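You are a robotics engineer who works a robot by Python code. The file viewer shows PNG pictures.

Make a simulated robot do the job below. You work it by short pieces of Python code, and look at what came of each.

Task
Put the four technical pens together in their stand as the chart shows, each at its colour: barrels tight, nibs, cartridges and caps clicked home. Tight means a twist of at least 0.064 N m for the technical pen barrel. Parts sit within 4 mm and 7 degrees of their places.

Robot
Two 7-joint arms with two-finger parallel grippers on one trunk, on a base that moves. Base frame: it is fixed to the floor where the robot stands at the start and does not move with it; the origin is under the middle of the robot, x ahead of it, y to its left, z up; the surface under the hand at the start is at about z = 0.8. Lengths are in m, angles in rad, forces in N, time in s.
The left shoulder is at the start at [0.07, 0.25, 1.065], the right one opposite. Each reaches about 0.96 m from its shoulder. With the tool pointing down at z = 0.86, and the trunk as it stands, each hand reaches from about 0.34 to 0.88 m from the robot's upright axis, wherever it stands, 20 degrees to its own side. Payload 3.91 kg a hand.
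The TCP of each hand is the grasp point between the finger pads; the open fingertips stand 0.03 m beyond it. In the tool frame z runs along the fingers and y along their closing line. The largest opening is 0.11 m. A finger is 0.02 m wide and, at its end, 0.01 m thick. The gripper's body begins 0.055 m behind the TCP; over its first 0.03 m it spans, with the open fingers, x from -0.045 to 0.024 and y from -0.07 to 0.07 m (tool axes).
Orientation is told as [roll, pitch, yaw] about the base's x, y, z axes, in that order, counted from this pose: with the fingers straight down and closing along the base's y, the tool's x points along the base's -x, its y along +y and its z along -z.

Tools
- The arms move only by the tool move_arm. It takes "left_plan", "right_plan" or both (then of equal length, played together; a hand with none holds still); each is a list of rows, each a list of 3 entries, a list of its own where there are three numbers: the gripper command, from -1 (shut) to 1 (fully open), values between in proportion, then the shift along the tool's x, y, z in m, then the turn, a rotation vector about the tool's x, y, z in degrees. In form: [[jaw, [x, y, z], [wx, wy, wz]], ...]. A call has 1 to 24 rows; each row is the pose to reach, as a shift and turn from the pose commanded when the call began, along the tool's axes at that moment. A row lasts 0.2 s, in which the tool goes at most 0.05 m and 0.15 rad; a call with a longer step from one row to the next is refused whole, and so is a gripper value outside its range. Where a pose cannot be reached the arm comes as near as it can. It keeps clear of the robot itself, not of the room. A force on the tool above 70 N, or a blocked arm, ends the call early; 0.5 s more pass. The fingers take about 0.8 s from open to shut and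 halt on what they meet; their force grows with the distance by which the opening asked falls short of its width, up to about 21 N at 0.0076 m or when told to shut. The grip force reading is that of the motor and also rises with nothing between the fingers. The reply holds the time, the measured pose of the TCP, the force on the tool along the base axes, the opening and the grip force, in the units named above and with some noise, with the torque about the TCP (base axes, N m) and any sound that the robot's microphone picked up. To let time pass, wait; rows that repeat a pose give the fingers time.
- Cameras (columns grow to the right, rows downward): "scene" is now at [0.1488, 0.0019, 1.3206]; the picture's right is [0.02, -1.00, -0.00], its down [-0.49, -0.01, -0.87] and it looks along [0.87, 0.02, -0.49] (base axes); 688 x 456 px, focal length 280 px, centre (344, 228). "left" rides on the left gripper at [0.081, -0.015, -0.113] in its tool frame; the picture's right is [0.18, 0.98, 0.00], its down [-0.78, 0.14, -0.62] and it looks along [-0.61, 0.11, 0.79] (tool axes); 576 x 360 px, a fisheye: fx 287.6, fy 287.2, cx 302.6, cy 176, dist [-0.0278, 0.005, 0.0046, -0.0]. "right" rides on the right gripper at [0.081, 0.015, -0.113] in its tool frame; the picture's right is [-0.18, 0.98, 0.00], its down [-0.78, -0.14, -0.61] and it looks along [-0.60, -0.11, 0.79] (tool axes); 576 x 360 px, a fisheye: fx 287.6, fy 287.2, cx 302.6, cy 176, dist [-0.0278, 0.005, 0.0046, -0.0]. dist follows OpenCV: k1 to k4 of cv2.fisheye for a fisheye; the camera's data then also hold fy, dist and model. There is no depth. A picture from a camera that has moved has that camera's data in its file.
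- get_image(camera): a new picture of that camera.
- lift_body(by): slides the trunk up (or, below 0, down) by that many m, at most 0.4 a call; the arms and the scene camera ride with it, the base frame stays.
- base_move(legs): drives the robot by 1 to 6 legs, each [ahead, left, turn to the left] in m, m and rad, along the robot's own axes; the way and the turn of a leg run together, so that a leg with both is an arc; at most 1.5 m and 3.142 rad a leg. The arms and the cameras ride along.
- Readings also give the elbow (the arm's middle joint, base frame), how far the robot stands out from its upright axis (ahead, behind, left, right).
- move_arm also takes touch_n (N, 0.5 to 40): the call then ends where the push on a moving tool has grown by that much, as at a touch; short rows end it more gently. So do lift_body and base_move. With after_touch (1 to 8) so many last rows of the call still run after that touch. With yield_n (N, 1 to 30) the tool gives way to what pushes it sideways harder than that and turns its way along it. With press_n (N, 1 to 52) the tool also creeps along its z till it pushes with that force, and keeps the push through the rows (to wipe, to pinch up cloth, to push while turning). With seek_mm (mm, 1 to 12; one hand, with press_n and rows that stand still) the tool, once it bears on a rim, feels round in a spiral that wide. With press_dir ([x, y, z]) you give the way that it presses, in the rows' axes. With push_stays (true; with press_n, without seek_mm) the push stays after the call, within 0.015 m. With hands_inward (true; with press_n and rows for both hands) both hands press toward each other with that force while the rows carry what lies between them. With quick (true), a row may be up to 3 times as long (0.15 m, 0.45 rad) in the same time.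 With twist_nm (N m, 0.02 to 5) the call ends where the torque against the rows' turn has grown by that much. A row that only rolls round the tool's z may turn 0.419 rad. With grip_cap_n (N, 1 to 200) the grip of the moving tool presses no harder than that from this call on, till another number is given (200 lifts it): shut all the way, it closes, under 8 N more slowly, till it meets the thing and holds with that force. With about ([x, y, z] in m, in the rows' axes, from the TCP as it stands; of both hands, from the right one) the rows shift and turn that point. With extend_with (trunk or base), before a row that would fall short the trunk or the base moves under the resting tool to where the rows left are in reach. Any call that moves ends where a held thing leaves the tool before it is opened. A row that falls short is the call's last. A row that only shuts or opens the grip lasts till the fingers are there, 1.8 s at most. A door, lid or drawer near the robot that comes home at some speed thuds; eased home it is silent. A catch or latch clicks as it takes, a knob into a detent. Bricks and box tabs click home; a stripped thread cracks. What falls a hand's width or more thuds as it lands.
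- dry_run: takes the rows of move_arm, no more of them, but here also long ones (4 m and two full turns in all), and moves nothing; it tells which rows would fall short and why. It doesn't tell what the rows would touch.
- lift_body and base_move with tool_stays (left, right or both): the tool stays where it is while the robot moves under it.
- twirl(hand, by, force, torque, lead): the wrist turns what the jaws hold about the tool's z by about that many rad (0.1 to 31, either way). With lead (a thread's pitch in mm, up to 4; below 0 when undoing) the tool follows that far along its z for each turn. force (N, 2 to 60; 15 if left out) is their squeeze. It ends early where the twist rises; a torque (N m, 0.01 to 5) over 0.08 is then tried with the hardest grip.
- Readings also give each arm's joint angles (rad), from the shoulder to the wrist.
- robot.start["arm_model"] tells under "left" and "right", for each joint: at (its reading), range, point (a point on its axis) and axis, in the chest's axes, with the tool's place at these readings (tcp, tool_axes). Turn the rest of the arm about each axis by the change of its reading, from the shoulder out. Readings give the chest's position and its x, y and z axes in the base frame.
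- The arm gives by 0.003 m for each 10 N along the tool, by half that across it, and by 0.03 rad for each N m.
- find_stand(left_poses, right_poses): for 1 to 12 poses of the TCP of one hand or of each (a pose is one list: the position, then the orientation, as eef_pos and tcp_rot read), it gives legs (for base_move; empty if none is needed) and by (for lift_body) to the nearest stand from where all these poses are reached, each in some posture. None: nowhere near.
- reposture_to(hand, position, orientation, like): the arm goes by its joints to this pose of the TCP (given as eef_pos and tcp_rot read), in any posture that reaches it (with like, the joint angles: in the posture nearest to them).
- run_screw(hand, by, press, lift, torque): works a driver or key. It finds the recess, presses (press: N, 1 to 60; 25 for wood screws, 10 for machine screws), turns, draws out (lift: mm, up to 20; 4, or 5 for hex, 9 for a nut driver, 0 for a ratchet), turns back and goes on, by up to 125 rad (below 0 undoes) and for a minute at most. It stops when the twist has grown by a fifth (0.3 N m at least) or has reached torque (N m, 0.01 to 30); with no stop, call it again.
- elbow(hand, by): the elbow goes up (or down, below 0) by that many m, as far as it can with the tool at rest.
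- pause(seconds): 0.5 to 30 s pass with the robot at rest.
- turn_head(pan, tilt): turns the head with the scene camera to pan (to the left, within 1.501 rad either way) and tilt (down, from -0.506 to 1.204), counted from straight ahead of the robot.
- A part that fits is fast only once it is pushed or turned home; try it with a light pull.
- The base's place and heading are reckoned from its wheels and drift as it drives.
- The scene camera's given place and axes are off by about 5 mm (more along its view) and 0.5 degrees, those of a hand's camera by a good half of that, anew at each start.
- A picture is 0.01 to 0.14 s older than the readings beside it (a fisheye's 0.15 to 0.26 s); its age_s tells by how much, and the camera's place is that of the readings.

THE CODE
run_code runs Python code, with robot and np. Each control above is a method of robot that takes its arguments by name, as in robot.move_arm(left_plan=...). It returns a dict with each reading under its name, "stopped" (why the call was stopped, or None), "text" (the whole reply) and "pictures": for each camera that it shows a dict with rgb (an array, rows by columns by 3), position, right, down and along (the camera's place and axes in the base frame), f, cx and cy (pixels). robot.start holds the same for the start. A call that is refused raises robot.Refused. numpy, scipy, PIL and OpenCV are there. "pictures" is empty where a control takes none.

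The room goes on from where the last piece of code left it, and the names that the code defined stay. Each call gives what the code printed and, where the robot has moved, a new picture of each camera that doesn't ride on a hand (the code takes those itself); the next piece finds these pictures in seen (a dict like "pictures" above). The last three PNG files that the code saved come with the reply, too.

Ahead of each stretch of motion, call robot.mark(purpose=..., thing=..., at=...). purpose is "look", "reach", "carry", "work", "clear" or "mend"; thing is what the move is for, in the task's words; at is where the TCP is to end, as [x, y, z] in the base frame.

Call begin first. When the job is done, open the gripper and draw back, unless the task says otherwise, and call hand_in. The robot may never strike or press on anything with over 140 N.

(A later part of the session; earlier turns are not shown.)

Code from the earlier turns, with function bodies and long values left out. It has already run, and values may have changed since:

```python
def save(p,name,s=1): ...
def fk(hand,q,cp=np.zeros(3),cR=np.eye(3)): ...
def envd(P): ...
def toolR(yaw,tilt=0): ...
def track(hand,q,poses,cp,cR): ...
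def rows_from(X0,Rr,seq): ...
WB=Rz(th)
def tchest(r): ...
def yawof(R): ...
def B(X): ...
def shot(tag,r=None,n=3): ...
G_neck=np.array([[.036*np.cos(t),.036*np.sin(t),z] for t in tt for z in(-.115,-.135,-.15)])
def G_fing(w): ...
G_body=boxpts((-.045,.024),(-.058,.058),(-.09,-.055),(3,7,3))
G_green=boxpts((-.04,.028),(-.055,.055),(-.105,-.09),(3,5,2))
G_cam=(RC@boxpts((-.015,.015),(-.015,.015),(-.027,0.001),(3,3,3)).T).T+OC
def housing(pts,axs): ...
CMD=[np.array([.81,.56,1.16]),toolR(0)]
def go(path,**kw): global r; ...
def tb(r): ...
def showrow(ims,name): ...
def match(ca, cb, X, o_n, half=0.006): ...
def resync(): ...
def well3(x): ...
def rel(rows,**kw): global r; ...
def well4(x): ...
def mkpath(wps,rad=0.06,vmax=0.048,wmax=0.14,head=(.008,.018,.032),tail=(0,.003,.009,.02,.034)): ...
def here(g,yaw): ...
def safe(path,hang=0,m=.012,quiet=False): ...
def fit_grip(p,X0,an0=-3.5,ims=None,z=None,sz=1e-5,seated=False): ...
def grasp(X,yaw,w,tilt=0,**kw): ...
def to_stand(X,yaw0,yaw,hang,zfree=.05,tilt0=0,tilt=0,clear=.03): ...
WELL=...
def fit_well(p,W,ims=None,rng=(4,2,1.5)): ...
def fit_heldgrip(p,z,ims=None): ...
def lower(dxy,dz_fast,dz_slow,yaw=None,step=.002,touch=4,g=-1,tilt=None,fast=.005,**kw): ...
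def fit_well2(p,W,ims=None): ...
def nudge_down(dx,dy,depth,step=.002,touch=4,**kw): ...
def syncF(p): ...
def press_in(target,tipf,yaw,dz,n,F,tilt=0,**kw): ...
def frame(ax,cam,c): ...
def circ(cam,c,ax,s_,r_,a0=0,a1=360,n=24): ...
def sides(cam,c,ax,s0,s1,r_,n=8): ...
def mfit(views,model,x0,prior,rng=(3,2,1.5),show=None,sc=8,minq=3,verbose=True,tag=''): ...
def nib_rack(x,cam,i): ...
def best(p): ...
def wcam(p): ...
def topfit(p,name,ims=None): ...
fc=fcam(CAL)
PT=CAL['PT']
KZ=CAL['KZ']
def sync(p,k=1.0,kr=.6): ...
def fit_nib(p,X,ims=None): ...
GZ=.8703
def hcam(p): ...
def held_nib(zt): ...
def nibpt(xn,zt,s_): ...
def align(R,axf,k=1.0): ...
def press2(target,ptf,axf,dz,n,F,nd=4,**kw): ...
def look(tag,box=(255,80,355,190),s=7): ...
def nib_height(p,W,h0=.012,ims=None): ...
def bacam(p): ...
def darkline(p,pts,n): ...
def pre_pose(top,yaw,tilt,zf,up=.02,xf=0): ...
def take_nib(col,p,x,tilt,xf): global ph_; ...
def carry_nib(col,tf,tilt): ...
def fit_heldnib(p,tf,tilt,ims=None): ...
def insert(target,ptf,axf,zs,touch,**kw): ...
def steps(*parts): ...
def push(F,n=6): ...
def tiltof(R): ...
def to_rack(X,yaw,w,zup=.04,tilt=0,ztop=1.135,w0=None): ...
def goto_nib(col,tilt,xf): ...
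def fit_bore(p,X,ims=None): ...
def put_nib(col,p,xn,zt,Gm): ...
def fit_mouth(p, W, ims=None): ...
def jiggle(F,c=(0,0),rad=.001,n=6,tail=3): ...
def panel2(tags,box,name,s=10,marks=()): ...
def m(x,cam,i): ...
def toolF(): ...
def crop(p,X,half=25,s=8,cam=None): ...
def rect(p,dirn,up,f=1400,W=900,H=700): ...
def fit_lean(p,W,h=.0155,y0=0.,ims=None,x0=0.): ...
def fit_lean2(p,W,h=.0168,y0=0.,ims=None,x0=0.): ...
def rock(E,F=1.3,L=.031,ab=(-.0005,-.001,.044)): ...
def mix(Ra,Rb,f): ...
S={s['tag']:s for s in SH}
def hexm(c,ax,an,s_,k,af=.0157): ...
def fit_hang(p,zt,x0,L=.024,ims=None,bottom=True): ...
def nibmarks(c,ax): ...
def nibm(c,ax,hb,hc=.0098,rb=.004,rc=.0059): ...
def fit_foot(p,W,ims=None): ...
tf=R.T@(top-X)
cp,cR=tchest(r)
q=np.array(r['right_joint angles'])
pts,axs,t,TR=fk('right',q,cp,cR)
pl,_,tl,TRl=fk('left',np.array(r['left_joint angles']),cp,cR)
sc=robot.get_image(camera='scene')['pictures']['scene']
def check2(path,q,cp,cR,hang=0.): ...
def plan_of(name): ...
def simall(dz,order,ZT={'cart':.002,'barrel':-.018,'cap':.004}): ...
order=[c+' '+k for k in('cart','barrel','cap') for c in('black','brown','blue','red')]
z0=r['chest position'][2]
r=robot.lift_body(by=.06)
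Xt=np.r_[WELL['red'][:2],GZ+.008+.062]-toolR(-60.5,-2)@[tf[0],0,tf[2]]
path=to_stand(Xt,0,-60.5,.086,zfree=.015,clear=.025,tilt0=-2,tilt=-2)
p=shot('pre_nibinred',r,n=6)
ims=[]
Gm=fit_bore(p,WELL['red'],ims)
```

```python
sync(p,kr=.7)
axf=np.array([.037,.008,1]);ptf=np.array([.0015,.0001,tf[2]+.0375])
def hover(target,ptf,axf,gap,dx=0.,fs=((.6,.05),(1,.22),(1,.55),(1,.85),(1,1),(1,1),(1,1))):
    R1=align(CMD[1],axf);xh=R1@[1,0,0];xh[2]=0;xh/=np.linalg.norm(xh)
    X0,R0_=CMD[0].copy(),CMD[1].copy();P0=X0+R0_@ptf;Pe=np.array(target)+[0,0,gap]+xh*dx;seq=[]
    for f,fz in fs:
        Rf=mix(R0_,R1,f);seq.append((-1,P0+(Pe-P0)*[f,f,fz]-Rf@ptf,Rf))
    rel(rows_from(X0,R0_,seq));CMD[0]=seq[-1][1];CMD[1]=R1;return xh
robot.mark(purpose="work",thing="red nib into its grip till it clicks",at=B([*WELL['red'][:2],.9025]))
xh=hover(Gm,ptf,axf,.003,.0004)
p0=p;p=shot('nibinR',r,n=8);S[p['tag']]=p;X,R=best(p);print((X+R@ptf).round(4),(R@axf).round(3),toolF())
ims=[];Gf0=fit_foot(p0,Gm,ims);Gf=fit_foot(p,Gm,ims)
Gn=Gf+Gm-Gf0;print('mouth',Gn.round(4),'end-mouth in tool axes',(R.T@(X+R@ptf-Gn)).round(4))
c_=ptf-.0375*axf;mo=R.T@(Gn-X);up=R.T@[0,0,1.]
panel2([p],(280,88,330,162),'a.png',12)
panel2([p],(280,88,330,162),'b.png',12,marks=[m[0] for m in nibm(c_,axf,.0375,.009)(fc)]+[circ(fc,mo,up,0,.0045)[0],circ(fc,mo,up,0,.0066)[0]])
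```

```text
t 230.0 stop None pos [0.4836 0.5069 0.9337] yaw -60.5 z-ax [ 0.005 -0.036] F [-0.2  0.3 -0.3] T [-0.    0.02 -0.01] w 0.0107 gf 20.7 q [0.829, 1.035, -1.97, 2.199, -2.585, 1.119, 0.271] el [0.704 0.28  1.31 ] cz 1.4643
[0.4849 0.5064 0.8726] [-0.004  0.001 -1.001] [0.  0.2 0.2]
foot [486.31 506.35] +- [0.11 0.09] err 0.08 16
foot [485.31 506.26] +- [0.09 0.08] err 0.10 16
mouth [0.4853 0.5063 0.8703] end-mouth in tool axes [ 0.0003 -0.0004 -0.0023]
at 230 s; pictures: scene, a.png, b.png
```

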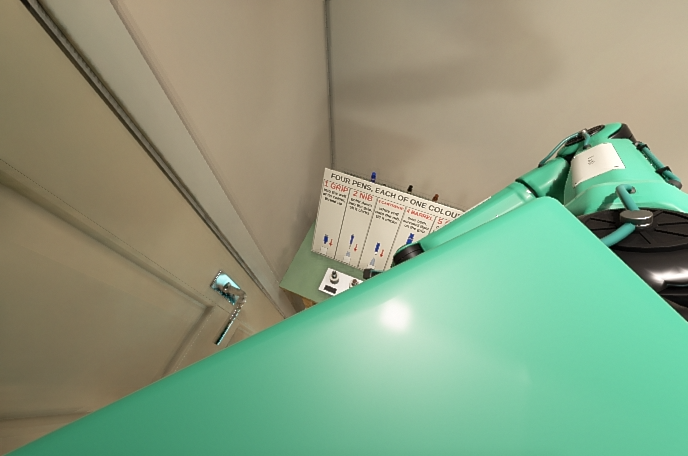

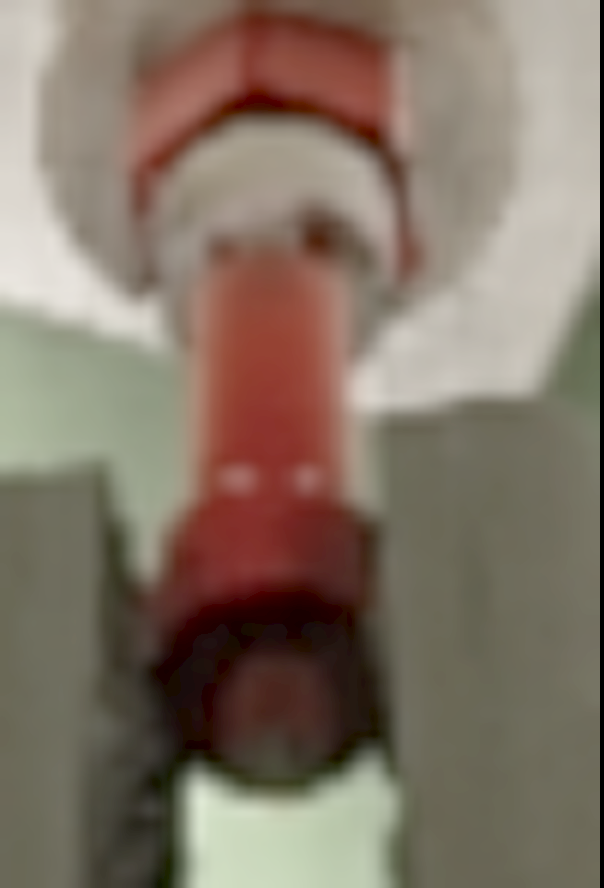

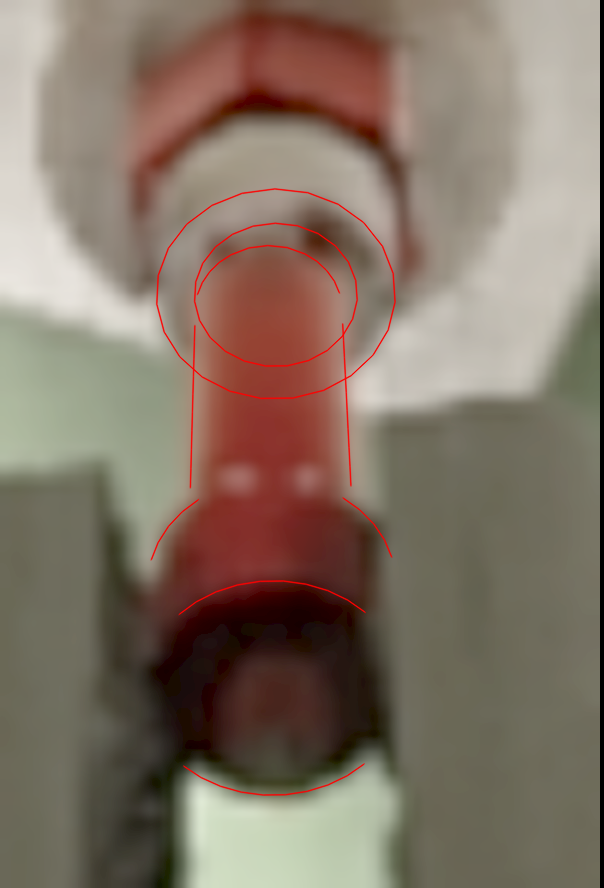

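```python
sync(p,kr=.3)
X0,R0_=CMD[0].copy(),CMD[1].copy()
seq=[(-1,Gn+[0,0,z]+xh*dx-R0_@ptf,R0_) for dx,z in ((.0003,.0016),(.0002,.0006),(0,-.0005),(0,-.002),(0,-.005),(0,-.009),(0,-.013),(0,-.016),(0,-.019),(0,-.023),(0,-.026),(0,-.028),(0,-.030),(0,-.032),(0,-.034),(0,-.036))]
rel(rows_from(X0,R0_,seq),touch_n=10);CMD[0]=seq[-1][1]
p=look('nibinR2',box=(255,80,355,190),s=7);S[p['tag']]=p;X,R=best(p);print('end',(X+R@ptf-Gn).round(4),toolF())
ims=[];x=nib_height(p,WELL['red'],.010,ims)
```

```text
t 233.7 stop stopped in row 16 (right hand): the force on the tool changed by as much as was asked; the commanded pose now lies on the row's line, as far along as the tool got pos [0.484  0.5067 0.9036] yaw -60.5 z-ax [ 0.007 -0.035] F [ 0.8 -0.5 -0.7] T [-0.   -0.01 -0.01] w 0.0107 gf 21.2 q [0.805, 0.993, -1.991, 2.121, -2.611, 1.07, 0.286] el [0.7   0.288 1.298] cz 1.4632
   >> heard: snap
   >> stopped in row 16 (right hand): the force on the tool changed by as much as was asked; the commanded pose now lies on the row's line, as far along as the tool got
fingers [0.4849 0.5071 0.9037] [ 0.0085 -0.0345] yaw -60.6
end [-0.0006  0.0001 -0.0274] [-0.8  0.4  0.7]
height [484.9  506.05   9.92] +- [0.07 0.07 0.15] err 0.35 44
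at 234 s; pictures: scene, a.png
```

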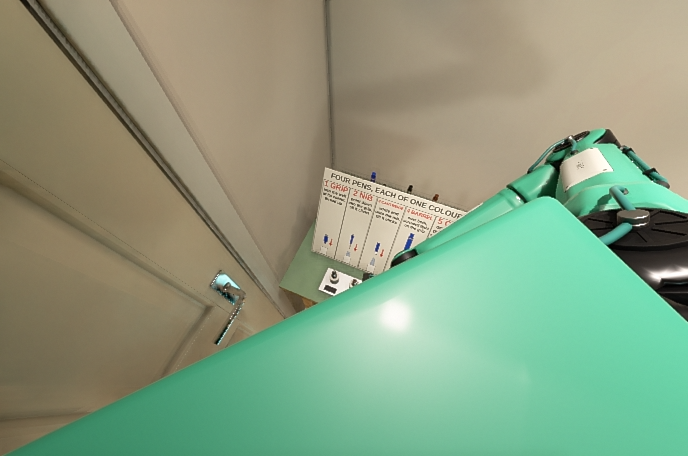

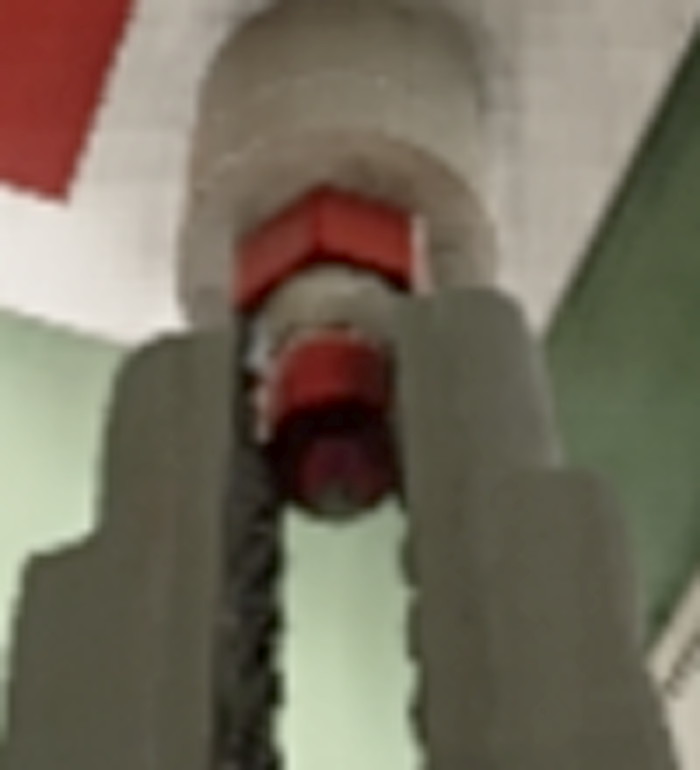

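```python
ZT={'cart':.002,'barrel':-.018,'cap':.004};LEN={'cart':.054,'barrel':.0945,'cap':.0397};RT={'cart':.00585,'barrel':.00675,'cap':.0085};OPEN={'cart':.026,'barrel':.031,'cap':.031}
def fit_top(p,name,ims=None):
    k=name.split()[1];X=np.array(PT[name]);z=KZ[k];L_={'barrel':.013,'cart':.03,'cap':.025}[k]
    def m(x,cam,i):
        cc=[x[0],x[1],z];ax=[x[3],x[4],1]
        return [circ(cam,cc,ax,0,x[2],0,360,28)]+sides(cam,cc,ax,-.002,-L_,x[2],8)
    return mfit([wcam(p)],m,[X[0],X[1],RT[k],0,0],[.003,.003,.0002,.015,.015],rng=(6,4,2,1.5),show=ims,sc=10,tag=name)
def goto_part(name,zup=.045,w0=.028):
    k=name.split()[1];yaw,tilt=plan_of(name);zt=ZT[k];xf=-.002 if tilt<-4 else 0
    top=np.r_[PT[name][:2],KZ[k]];Xg=pre_pose(top,yaw,tilt,zt,up=0,xf=xf);Xp=Xg+[0,0,.042-zt]
    path=to_rack(Xp,yaw,OPEN[k],zup=zup,w0=w0,tilt=tilt)
    robot.mark(purpose="reach",thing=name.replace('cart','cartridge'),at=B(Xg))
    go(safe(path,m=.012))
    p=shot('pre_'+name,r,n=5);S[p['tag']]=p;save(p,'right.png',2);X,R=best(p);print(X.round(4),R[:2,2].round(4),Xp.round(4))
    ims=[];x=fit_top(p,name,ims);showrow(ims,'a.png');return p,x
sync(p)
robot.mark(purpose="clear",thing="red nib",at=B(CMD[0]+[0,0,.04]))
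p,x=goto_part('black cart')
```

```text
22 rows {'body': (0.019, 'wall'), 'cam': (0.044, 'chart'), 'wrist': (0.026, 'wall'), 'tip': (0.036, 'chart'), 'arm': (0.051, 'wall')} err 0.0002 qend [ 1.1   0.77 -1.82  1.04 -1.68  0.87 -1.93] el [0.722 0.407 1.322] dq/row 0.22
t 238.1 stop None pos [0.8708 0.664  0.9023] yaw 0.2 z-ax [0.076 0.003] F [ 0.2  0.6 -0.3] T [-0.01  0.   -0.03] w 0.0259 gf 0.1 q [1.093, 0.782, -1.808, 1.065, -1.703, 0.873, -1.911] el [0.722 0.404 1.321] cz 1.4636
[0.8705 0.6646 0.9023] [0.0777 0.0051] [0.8721 0.665  0.9033]
black cart [873.46 665.86   5.6  -10.26 -24.67] +- [ 0.17  0.09  0.07 14.18  6.21] err 0.26 37
at 238 s; pictures: scene, right.png, a.png
```

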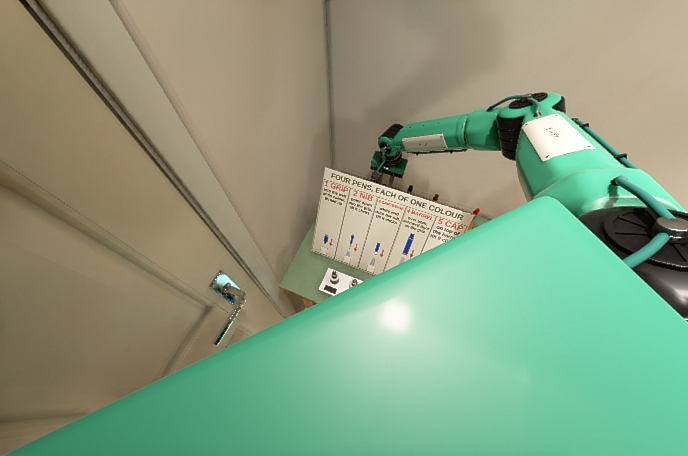

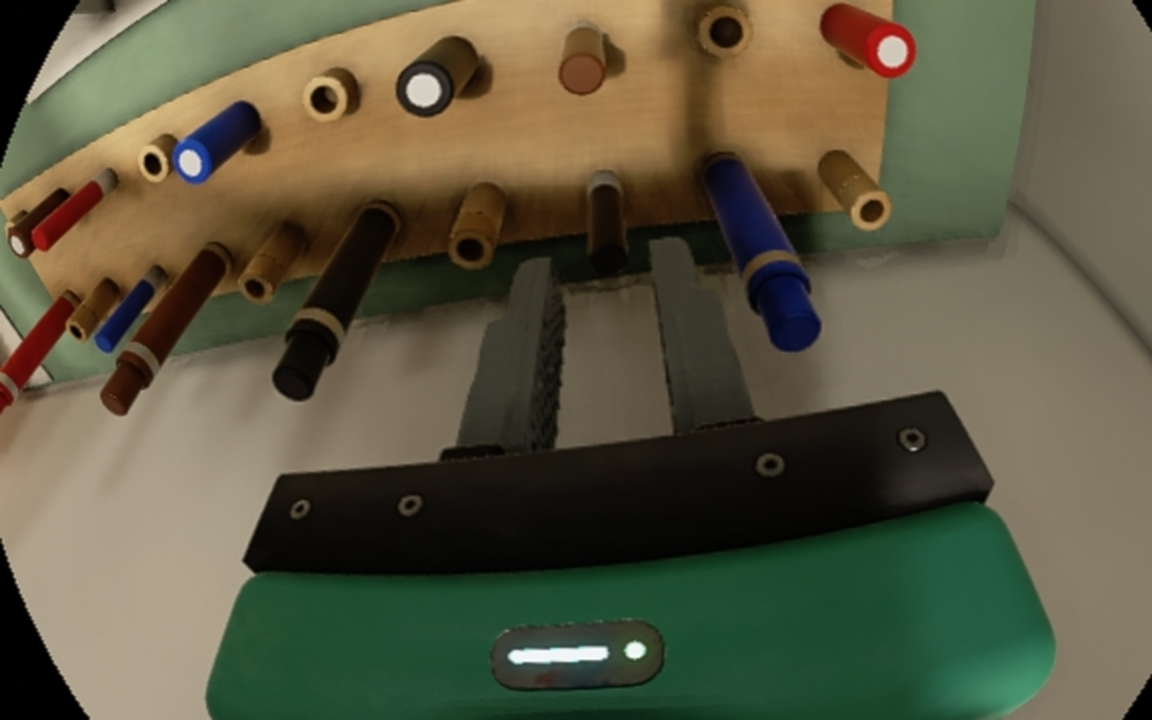

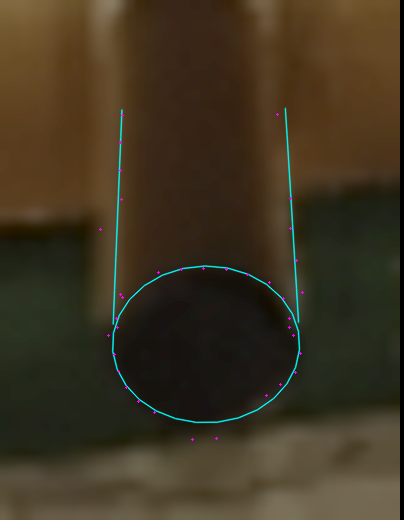

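```python
def take_part(name,p,x):
    k=name.split()[1];yaw,tilt=plan_of(name);zt=ZT[k];xf=-.002 if tilt<-4 else 0
    sync(p);top=np.array([x[0],x[1],KZ[k]])
    grasp(pre_pose(top,yaw,tilt,zt,up=0,xf=xf),yaw,OPEN[k],tilt)
    ph=shot('held_'+name,r,n=5);S[ph['tag']]=ph;X,R=best(ph);tf=R.T@(top-X);af=R.T@[0,0,-1.];print('top in fingers',tf.round(4),'axis',af.round(3),'w',r['right_gripper_width']);return ph,tf,af
ph,tf,af=take_part('black cart',p,x)
def cylmarks(c,ax,L,r_): return [circ(fc,c,ax,0,r_)[0],circ(fc,c,ax,L,r_,-90,90)[0]]+[m[0] for m in sides(fc,c,ax,0,L,r_)]
panel2([ph],(275,95,335,200),'a.png',8)
panel2([ph],(275,95,335,200),'b.png',8,marks=cylmarks([tf[0],0,tf[2]],af,.054,.00585))
```

```text
t 239.9 stop None pos [0.8706 0.6671 0.8636] yaw 0.3 z-ax [ 0.079 -0.006] F [-0.2 -0.7 -0.2] T [-0.    0.02 -0.01] w 0.0112 gf 20.8 q [1.026, 0.703, -1.794, 0.923, -1.674, 0.834, -1.974] el [0.71  0.422 1.293] cz 1.4636
top in fingers [-0.0021 -0.0021  0.0029] axis [0.08  0.004 0.997] w 0.0112
at 240 s; pictures: scene, a.png, b.png
```

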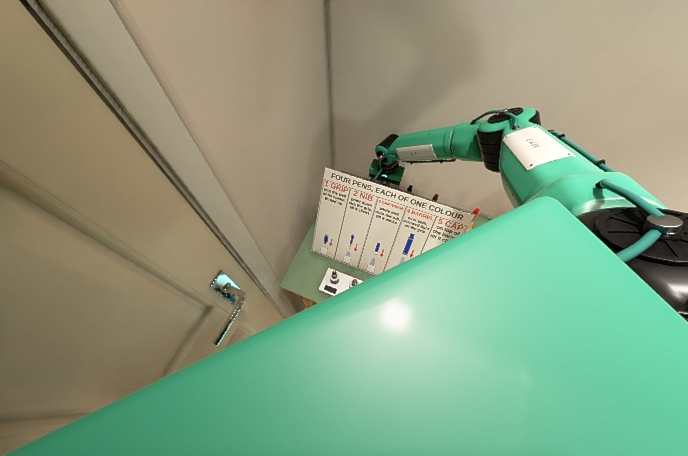

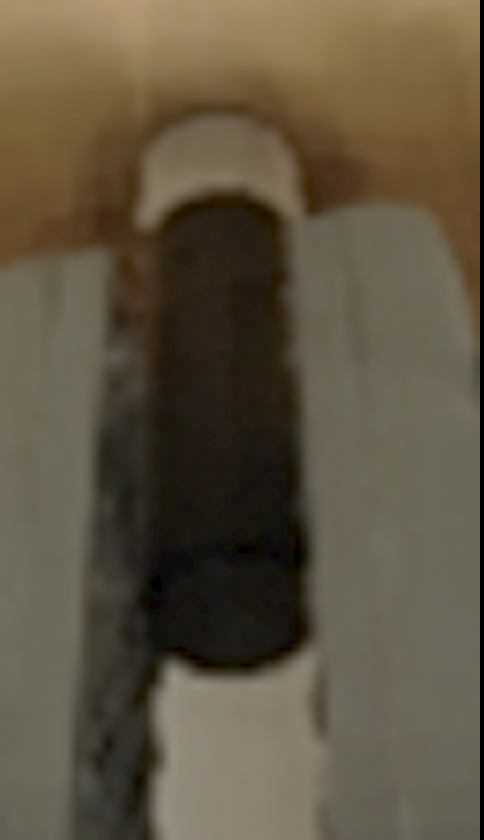

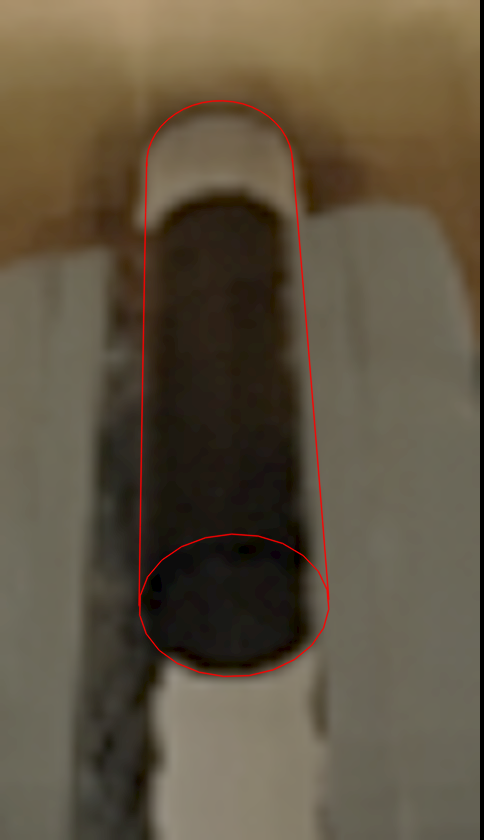

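```python
SPK=GZ+.0155
ZTGT={'cart':SPK,'barrel':GZ+.0092+.054,'cap':.956}
def carry_part(name,tf,af,gap=.010):
    col,k=name.split();yaw,tilt=plan_of(name);bot=np.array([tf[0],0,tf[2]])+LEN[k]*np.array([af[0],0,af[2]]);hang=bot[2]
    Xt=np.r_[WELL[col][:2],ZTGT[k]+gap]-toolR(-60.5,tilt)@bot
    path=to_stand(Xt,yaw,-60.5,hang,zfree={'cart':.05,'barrel':.10,'cap':.06}[k],clear=.025,tilt0=tilt,tilt=tilt)
    zs={'cart':GZ+.0092,'barrel':GZ-.009,'cap':.940}[k]
    robot.mark(purpose="carry",thing=name.replace('cart','cartridge'),at=B([*WELL[col][:2],zs+hang]))
    go(safe(path,hang))
    p=shot('over_'+name,r,n=6);S[p['tag']]=p;X,R=best(p);print(X.round(4),R[:2,2].round(4),Xt.round(4));return p
p=carry_part('black cart',tf,af)
save(p,'right.png',2);panel2([p],(270,75,340,195),'a.png',8)
```

```text
21 rows {'body': (0.02, 'wall'), 'cam': (0.038, 'chart'), 'wrist': (0.027, 'wall'), 'tip': (0.034, 'chart'), 'arm': (0.053, 'wall')} err 0.0002 qend [ 1.04  0.61 -1.86  1.9  -2.2   1.28  0.23] el [0.701 0.459 1.287] dq/row 0.26
t 245.4 stop None pos [0.4882 0.7065 0.9516] yaw -60.6 z-ax [ 0.039 -0.075] F [-0.8 -0.2 -0.2] T [-0.03 -0.05 -0.02] w 0.0112 gf 20.9 q [1.049, 0.606, -1.874, 1.904, -2.194, 1.274, 0.237] el [0.701 0.462 1.288] cz 1.4635
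[0.4893 0.7077 0.9517] [ 0.0398 -0.0744] [0.487  0.7054 0.9525]
at 245 s; pictures: scene, right.png, a.png
```

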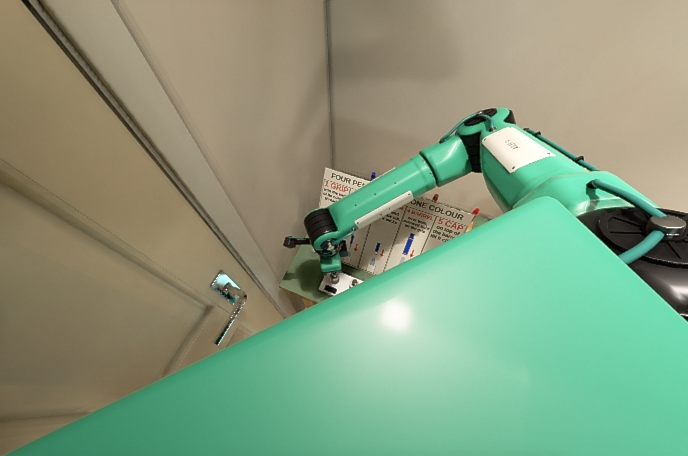

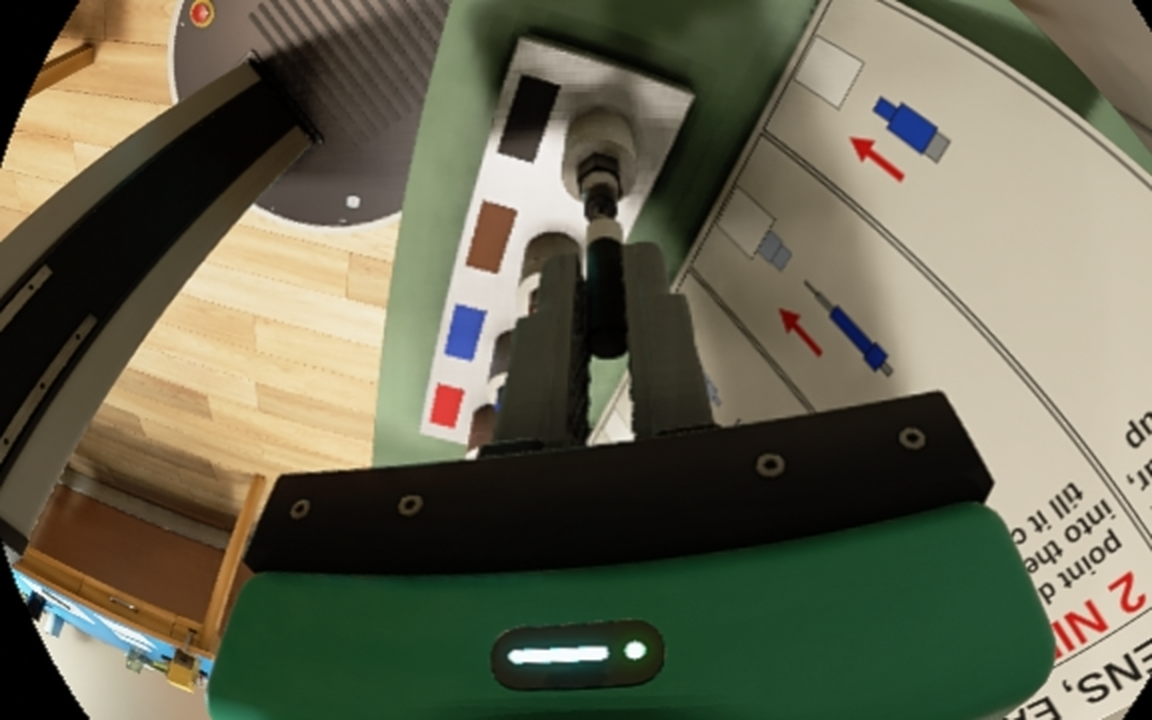

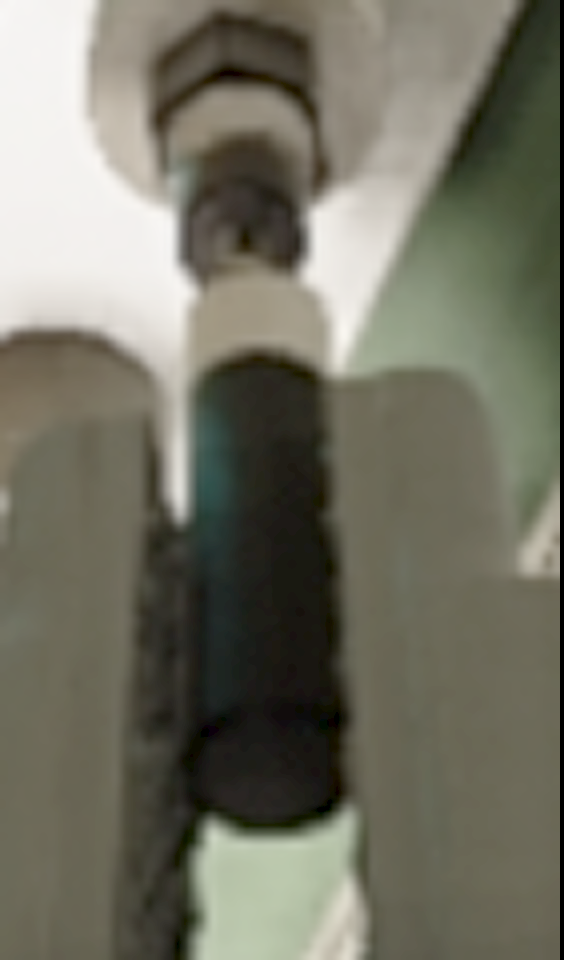

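```python
def cartm(c,ax,L,Lw,r_):
    return lambda cam:[circ(cam,c,ax,0,r_,135,225,10),circ(cam,c,ax,0,r_,-45,45,8),circ(cam,c,ax,L-Lw,r_,-60,60,12),circ(cam,c,ax,L,r_,-80,80,14)]+sides(cam,c,ax,L-.02,L-.001,r_,8)
def fit_cart(p,tf,af,ims=None,sL=.00001,Lw=.013,sLw=.002,st=.03):
    return mfit([hcam(p)],lambda x,cam,i:cartm([x[0],x[1],tf[2]],[x[2],x[3],1],x[4],x[5],x[6])(cam),[tf[0],-.0002,af[0],0,.054,Lw,.0058],[.002,.001,st,.02,sL,sLw,.0002],rng=(4,3,2,1.5),show=ims,sc=8,tag='cart')
def fit_pen(p,W,ims=None):
    def m(x,cam,i):
        cc=np.array([x[0],x[1],GZ]);ax=[0,0,1];ct=np.array([x[2],x[3],GZ+.0092])
        return [circ(cam,cc,ax,-.009,.0067,-70,70,16),circ(cam,ct,ax,0,.0059,-125,125,24),circ(cam,[x[4],x[5],.8485],ax,0,.0148,-120,-60,8),circ(cam,[x[4],x[5],.8485],ax,0,.0148,60,120,8)]
    return mfit([wcam(p)],m,[*W[:2],*W[:2],*W[:2]],[.002]*6,rng=(4,3,2,1.5),show=ims,sc=12,tag='pen')
ims=[]
xc=fit_cart(p,tf,af,ims);xc0=fit_cart(ph,tf,af,ims);xc1=fit_cart(p,tf,af,sL=.002,st=.0001)
xp=fit_pen(p,WELL['black'],ims);showrow(ims,'a.png')
X,R=best(p);ptf=np.array([xc[0]+.054*xc[2],xc[1]+.054*xc[3],tf[2]+.054]);print(ptf.round(4),(X+R@ptf).round(4))
```

```text
cart [-2.5  -0.17 77.91  2.36 54.   12.24  5.64] +- [0.11 0.15 4.11 3.51 0.01 0.19 0.06] err 0.19 53
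cart [-1.91 -0.19 47.45  3.   54.   12.3   6.04] +- [0.13 0.16 4.88 3.64 0.01 0.21 0.08] err 0.20 47
cart [-2.49 -0.17 79.68  3.12 53.77 12.17  5.65] +- [0.08 0.15 0.1  3.51 0.32 0.23 0.05] err 0.21 53
pen [489.86 704.35 489.77 704.63 489.71 704.54] +- [0.09 0.08 0.08 0.11 0.12 0.3 ] err 0.15 54
[ 0.0017 -0.      0.0569] [0.4907 0.7049 0.8949]
at 245 s; pictures: a.png
```

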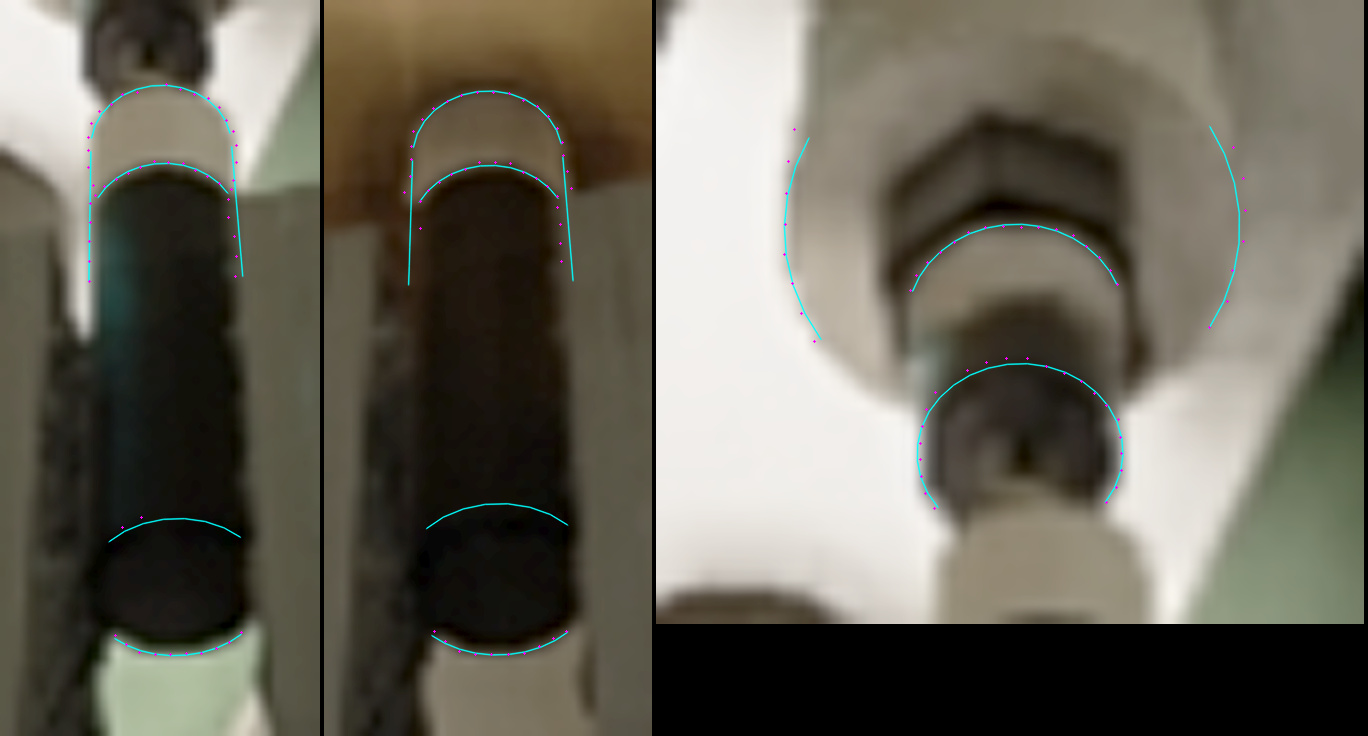

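```python
sync(p,kr=.7)
axf=np.array([.075,.002,1]);ptf=np.array([.00155,0,tf[2]+.054])
Tg=np.array([(xp[0]+xp[2])/2,(xp[1]+xp[3])/2,SPK])
robot.mark(purpose="work",thing="black cartridge onto its nib till it clicks",at=B([*WELL['black'][:2],GZ+.0092+.057]))
xh=hover(Tg,ptf,axf,.0025,.0004,fs=((.7,.2),(1,.7),(1,1),(1,1),(1,1)))
p0=p;p=shot('cartinK',r,n=8);S[p['tag']]=p;X,R=best(p);print((X+R@ptf).round(4),(R@axf).round(3),toolF())
ims=[];Gf0=fit_foot(p0,Tg,ims);Gf=fit_foot(p,Tg,ims)
Gn=Gf+Tg-Gf0;print('spike',Gn.round(4),'end-spike in tool axes',(R.T@(X+R@ptf-Gn)).round(4))
mo=R.T@(Gn-X);up=R.T@[0,0,1.]
panel2([p],(280,78,330,135),'a.png',12)
panel2([p],(280,78,330,135),'b.png',12,marks=cylmarks(ptf-.054*axf,axf,.054,.0058)+[circ(fc,mo,up,0,.0022)[0],circ(fc,mo,up,-.0063,.0059)[0],circ(fc,mo,up,-.0245,.0067,-90,90)[0]])
```

```text
t 246.5 stop None pos [0.486 0.708 0.946] yaw -60.7 z-ax [ 0.034 -0.067] F [-0.  -0.1 -0.6] T [-0.    0.02 -0.03] w 0.0112 gf 20.8 q [1.038, 0.606, -1.876, 1.897, -2.208, 1.26, 0.237] el [0.698 0.463 1.285] cz 1.4635
[0.4886 0.7047 0.8893] [ 0.001 -0.001 -1.003] [-0.4 -0.2  0.1]
foot [489.85 704.35] +- [0.09 0.08] err 0.10 16
foot [488.59 703.76] +- [0.09 0.08] err 0.09 16
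spike [0.4886 0.7039 0.8858] end-spike in tool axes [ 0.0004  0.0005 -0.0035]
at 247 s; pictures: scene, a.png, b.png
```

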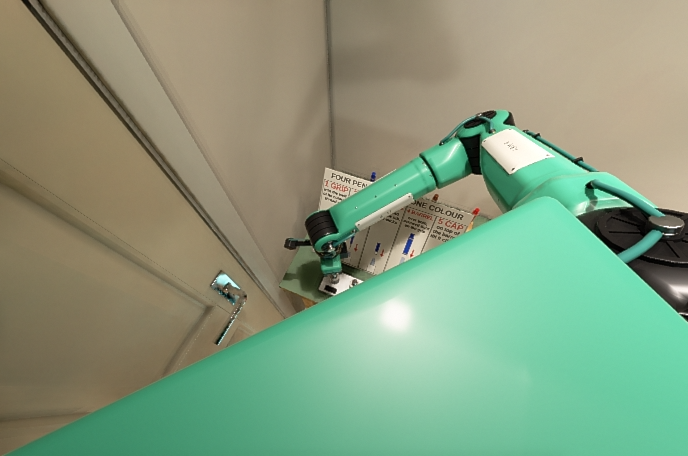

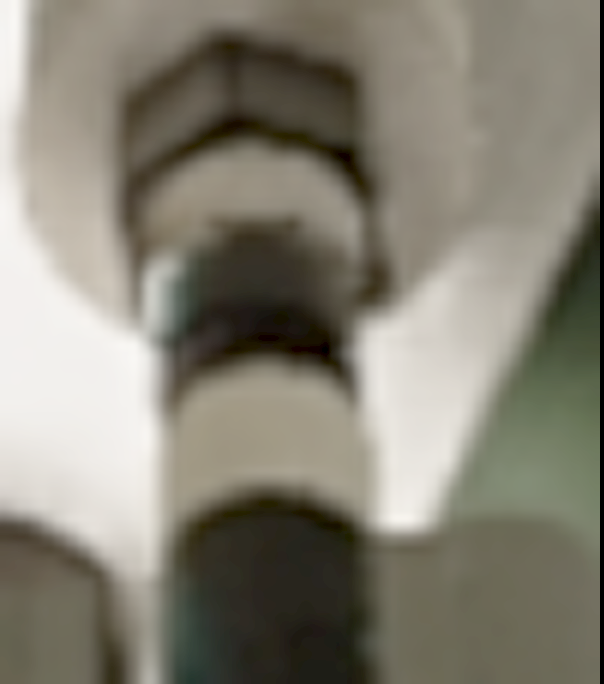

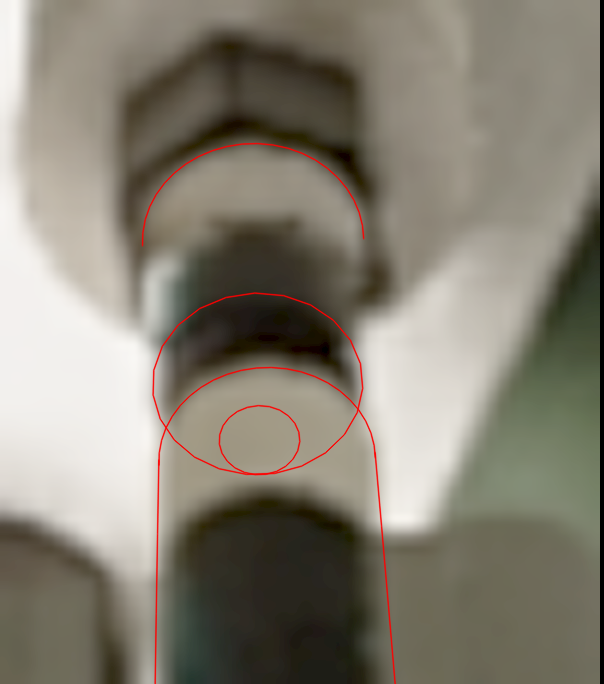

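```python
def seat(Gn,ptf,zs,touch=10):
    X0,R0_=CMD[0].copy(),CMD[1].copy()
    seq=[(-1,Gn+[0,0,z]-R0_@ptf,R0_) for z in zs]
    rel(rows_from(X0,R0_,seq),touch_n=touch);CMD[0]=seq[-1][1]
sync(p,kr=.3)
seat(Gn,ptf,(.0025,.0012,0,-.0012,-.0028,-.0045,-.006,-.0075,-.009,-.011,-.013,-.015))
p=look('cartinK2',box=(255,80,355,190),s=7);S[p['tag']]=p;X,R=best(p);print('end',(X+R@ptf-Gn).round(4),toolF())
```

```text
t 249.0 stop stopped in row 10 (right hand): the force on the tool changed by as much as was asked; the commanded pose now lies on the row's line, as far along as the tool got pos [0.4863 0.7049 0.9366] yaw -60.7 z-ax [ 0.034 -0.067] F [ 0.1 -0.1  0. ] T [ 0.01 -0.01  0.03] w 0.0112 gf 21.2 q [1.023, 0.602, -1.88, 1.878, -2.22, 1.248, 0.234] el [0.698 0.46  1.281] cz 1.4634
   >> heard: snap
   >> stopped in row 10 (right hand): the force on the tool changed by as much as was asked; the commanded pose now lies on the row's line, as far along as the tool got
fingers [0.4872 0.7053 0.9372] [ 0.0353 -0.0672] yaw -60.7
end [-0.0001 -0.0011 -0.0054] [-0.1  0.   0. ]
at 249 s; pictures: scene, a.png
```

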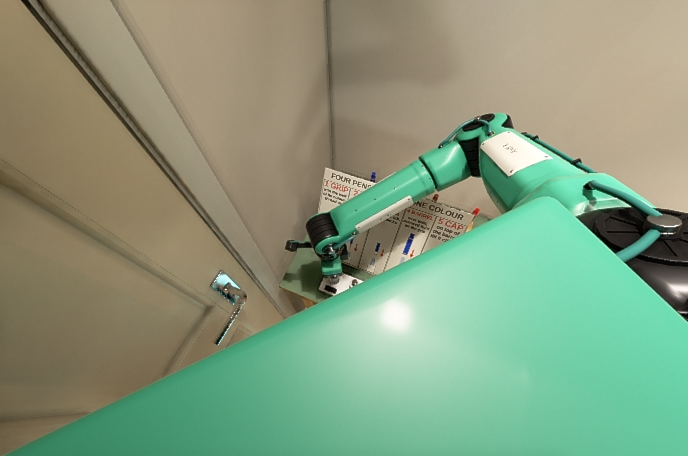

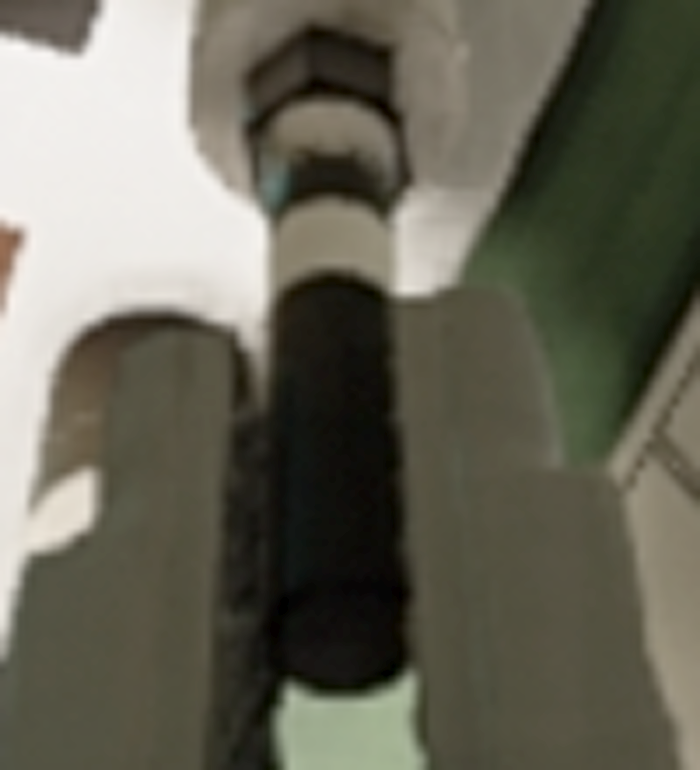

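```python
sync(p)
robot.mark(purpose="clear",thing="black cartridge",at=B(CMD[0]+[0,0,.05]))
p,x=goto_part('brown cart',zup=.05,w0=.03)
```

```text
20 rows {'body': (0.043, 'wall'), 'cam': (0.064, 'chart'), 'wrist': (0.066, 'chart'), 'tip': (0.033, 'chart'), 'arm': (0.068, 'chart')} err 0.0002 qend [ 1.05  0.81 -1.75  1.19 -1.73  0.93 -0.73] el [0.72  0.389 1.317] dq/row 0.12
t 253.6 stop None pos [0.8157 0.6688 0.9036] yaw -63.4 z-ax [-0.002  0.002] F [ 0.3 -0.2 -0.5] T [-0.03  0.01 -0.01] w 0.026 gf 0.0 q [1.044, 0.822, -1.728, 1.218, -1.756, 0.941, -0.716] el [0.724 0.382 1.313] cz 1.4628
[0.8172 0.6695 0.9041] [0.     0.0026] [0.8166 0.6683 0.9034]
brown cart [816.69 669.9    5.76 -21.21   1.59] +- [ 0.05  0.07  0.04  5.41 13.75] err 0.18 42
at 254 s; pictures: scene, right.png, a.png
```

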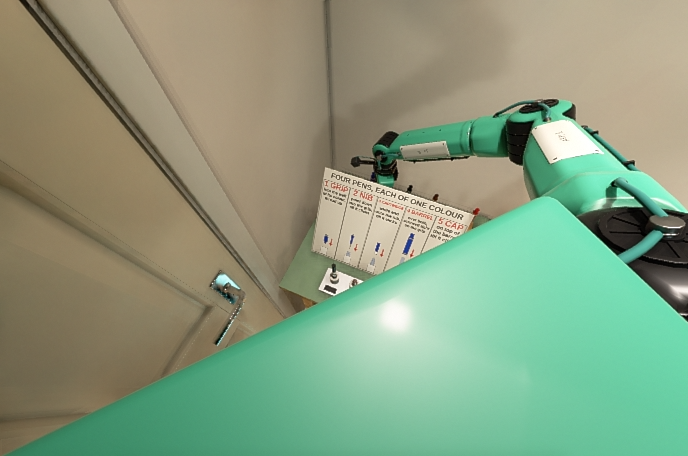

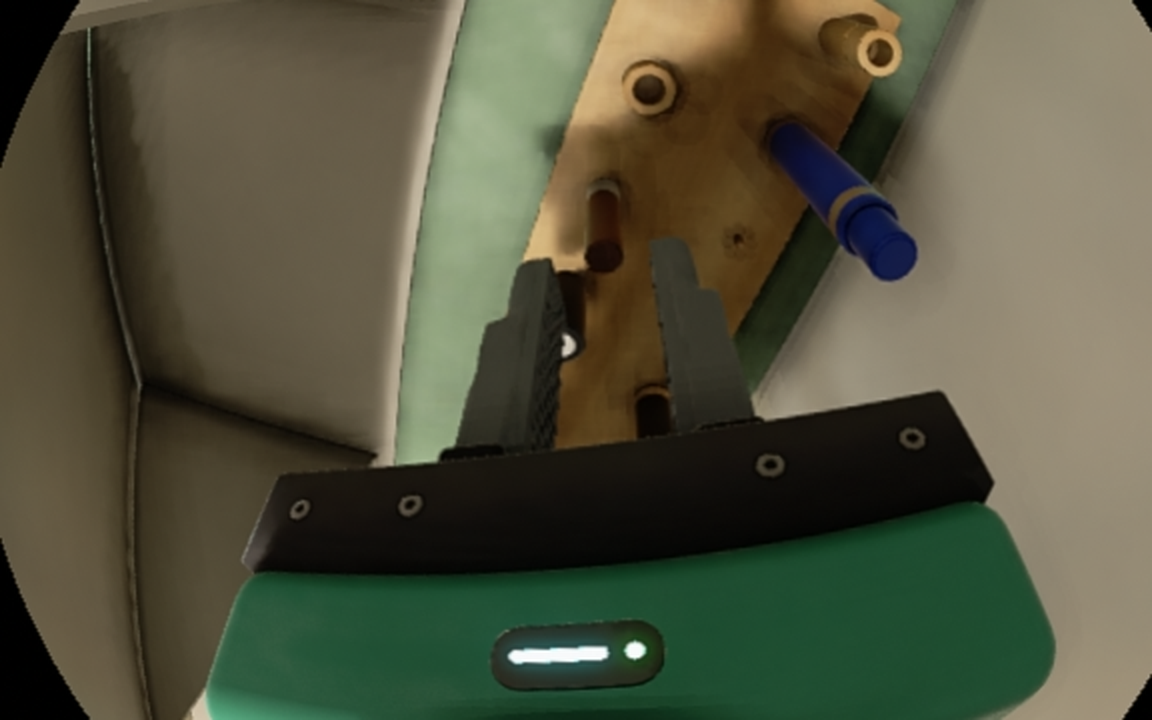

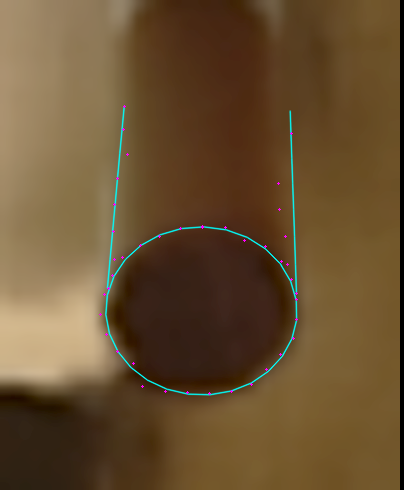

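```python
ph,tf,af=take_part('brown cart',p,x)
assert .0100<r['right_gripper_width']<.0125
p=carry_part('brown cart',tf,af)
ims=[];xc=fit_cart(p,tf,af,ims,Lw=.0122,sLw=.0005);xp=fit_pen(p,WELL['brown'],ims);showrow(ims,'a.png')
def cart_pose(xc,tf,af):
    xb=xc[0]+.054*xc[2]+xc[6]-.0058;xt=xc[0]-xc[6]+.0058;t=(xb-xt)/.054
    t=.7*t+.3*af[0];xb=.7*xb+.3*(xt+.054*af[0])
    return np.array([xb,xc[1]+.054*xc[3],tf[2]+.054]),np.array([t,xc[3],1])
ptf,axf=cart_pose(xc,tf,af);X,R=best(p);print(ptf.round(4),axf.round(3),(X+R@ptf).round(4))
```

```text
t 255.7 stop None pos [0.815  0.6702 0.8634] yaw -63.4 z-ax [-0.004  0.001] F [-1.  -0.4 -0.1] T [-0.04  0.    0.  ] w 0.0111 gf 21.4 q [0.993, 0.749, -1.749, 1.089, -1.719, 0.873, -0.77] el [0.71  0.405 1.291] cz 1.4628
top in fingers [-0.0012 -0.0003  0.0026] axis [-0.002  0.     1.   ] w 0.0111
20 rows {'body': (0.043, 'wall'), 'cam': (0.064, 'chart'), 'wrist': (0.061, 'chart'), 'tip': (0.033, 'chart'), 'arm': (0.047, 'chart')} err 0.0002 qend [ 0.99  0.79 -1.9   2.06 -2.34  1.18  0.26] el [0.712 0.387 1.296] dq/row 0.14
t 259.8 stop None pos [0.4846 0.6384 0.9535] yaw -60.4 z-ax [-0.001  0.002] F [ 1.  -0.2 -0.3] T [-0.02 -0.02 -0.04] w 0.011 gf 20.8 q [0.976, 0.791, -1.892, 2.075, -2.353, 1.192, 0.264] el [0.71  0.386 1.294] cz 1.4624
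[0.4857 0.6391 0.9534] [0.0007 0.0012] [0.487  0.6385 0.9524]
cart [-0.66 -0.16 -4.77 -2.3  54.   12.62  5.77] +- [0.08 0.13 3.04 3.15 0.01 0.2  0.06] err 0.17 51
pen [487.96 638.05 487.89 637.9  487.51 638.68] +- [0.1  0.08 0.06 0.08 0.15 0.25] err 0.11 52
[-0.0009 -0.0003  0.0566] [-0.005 -0.002  1.   ] [0.486  0.6383 0.8969]
at 260 s; pictures: scene, a.png
```

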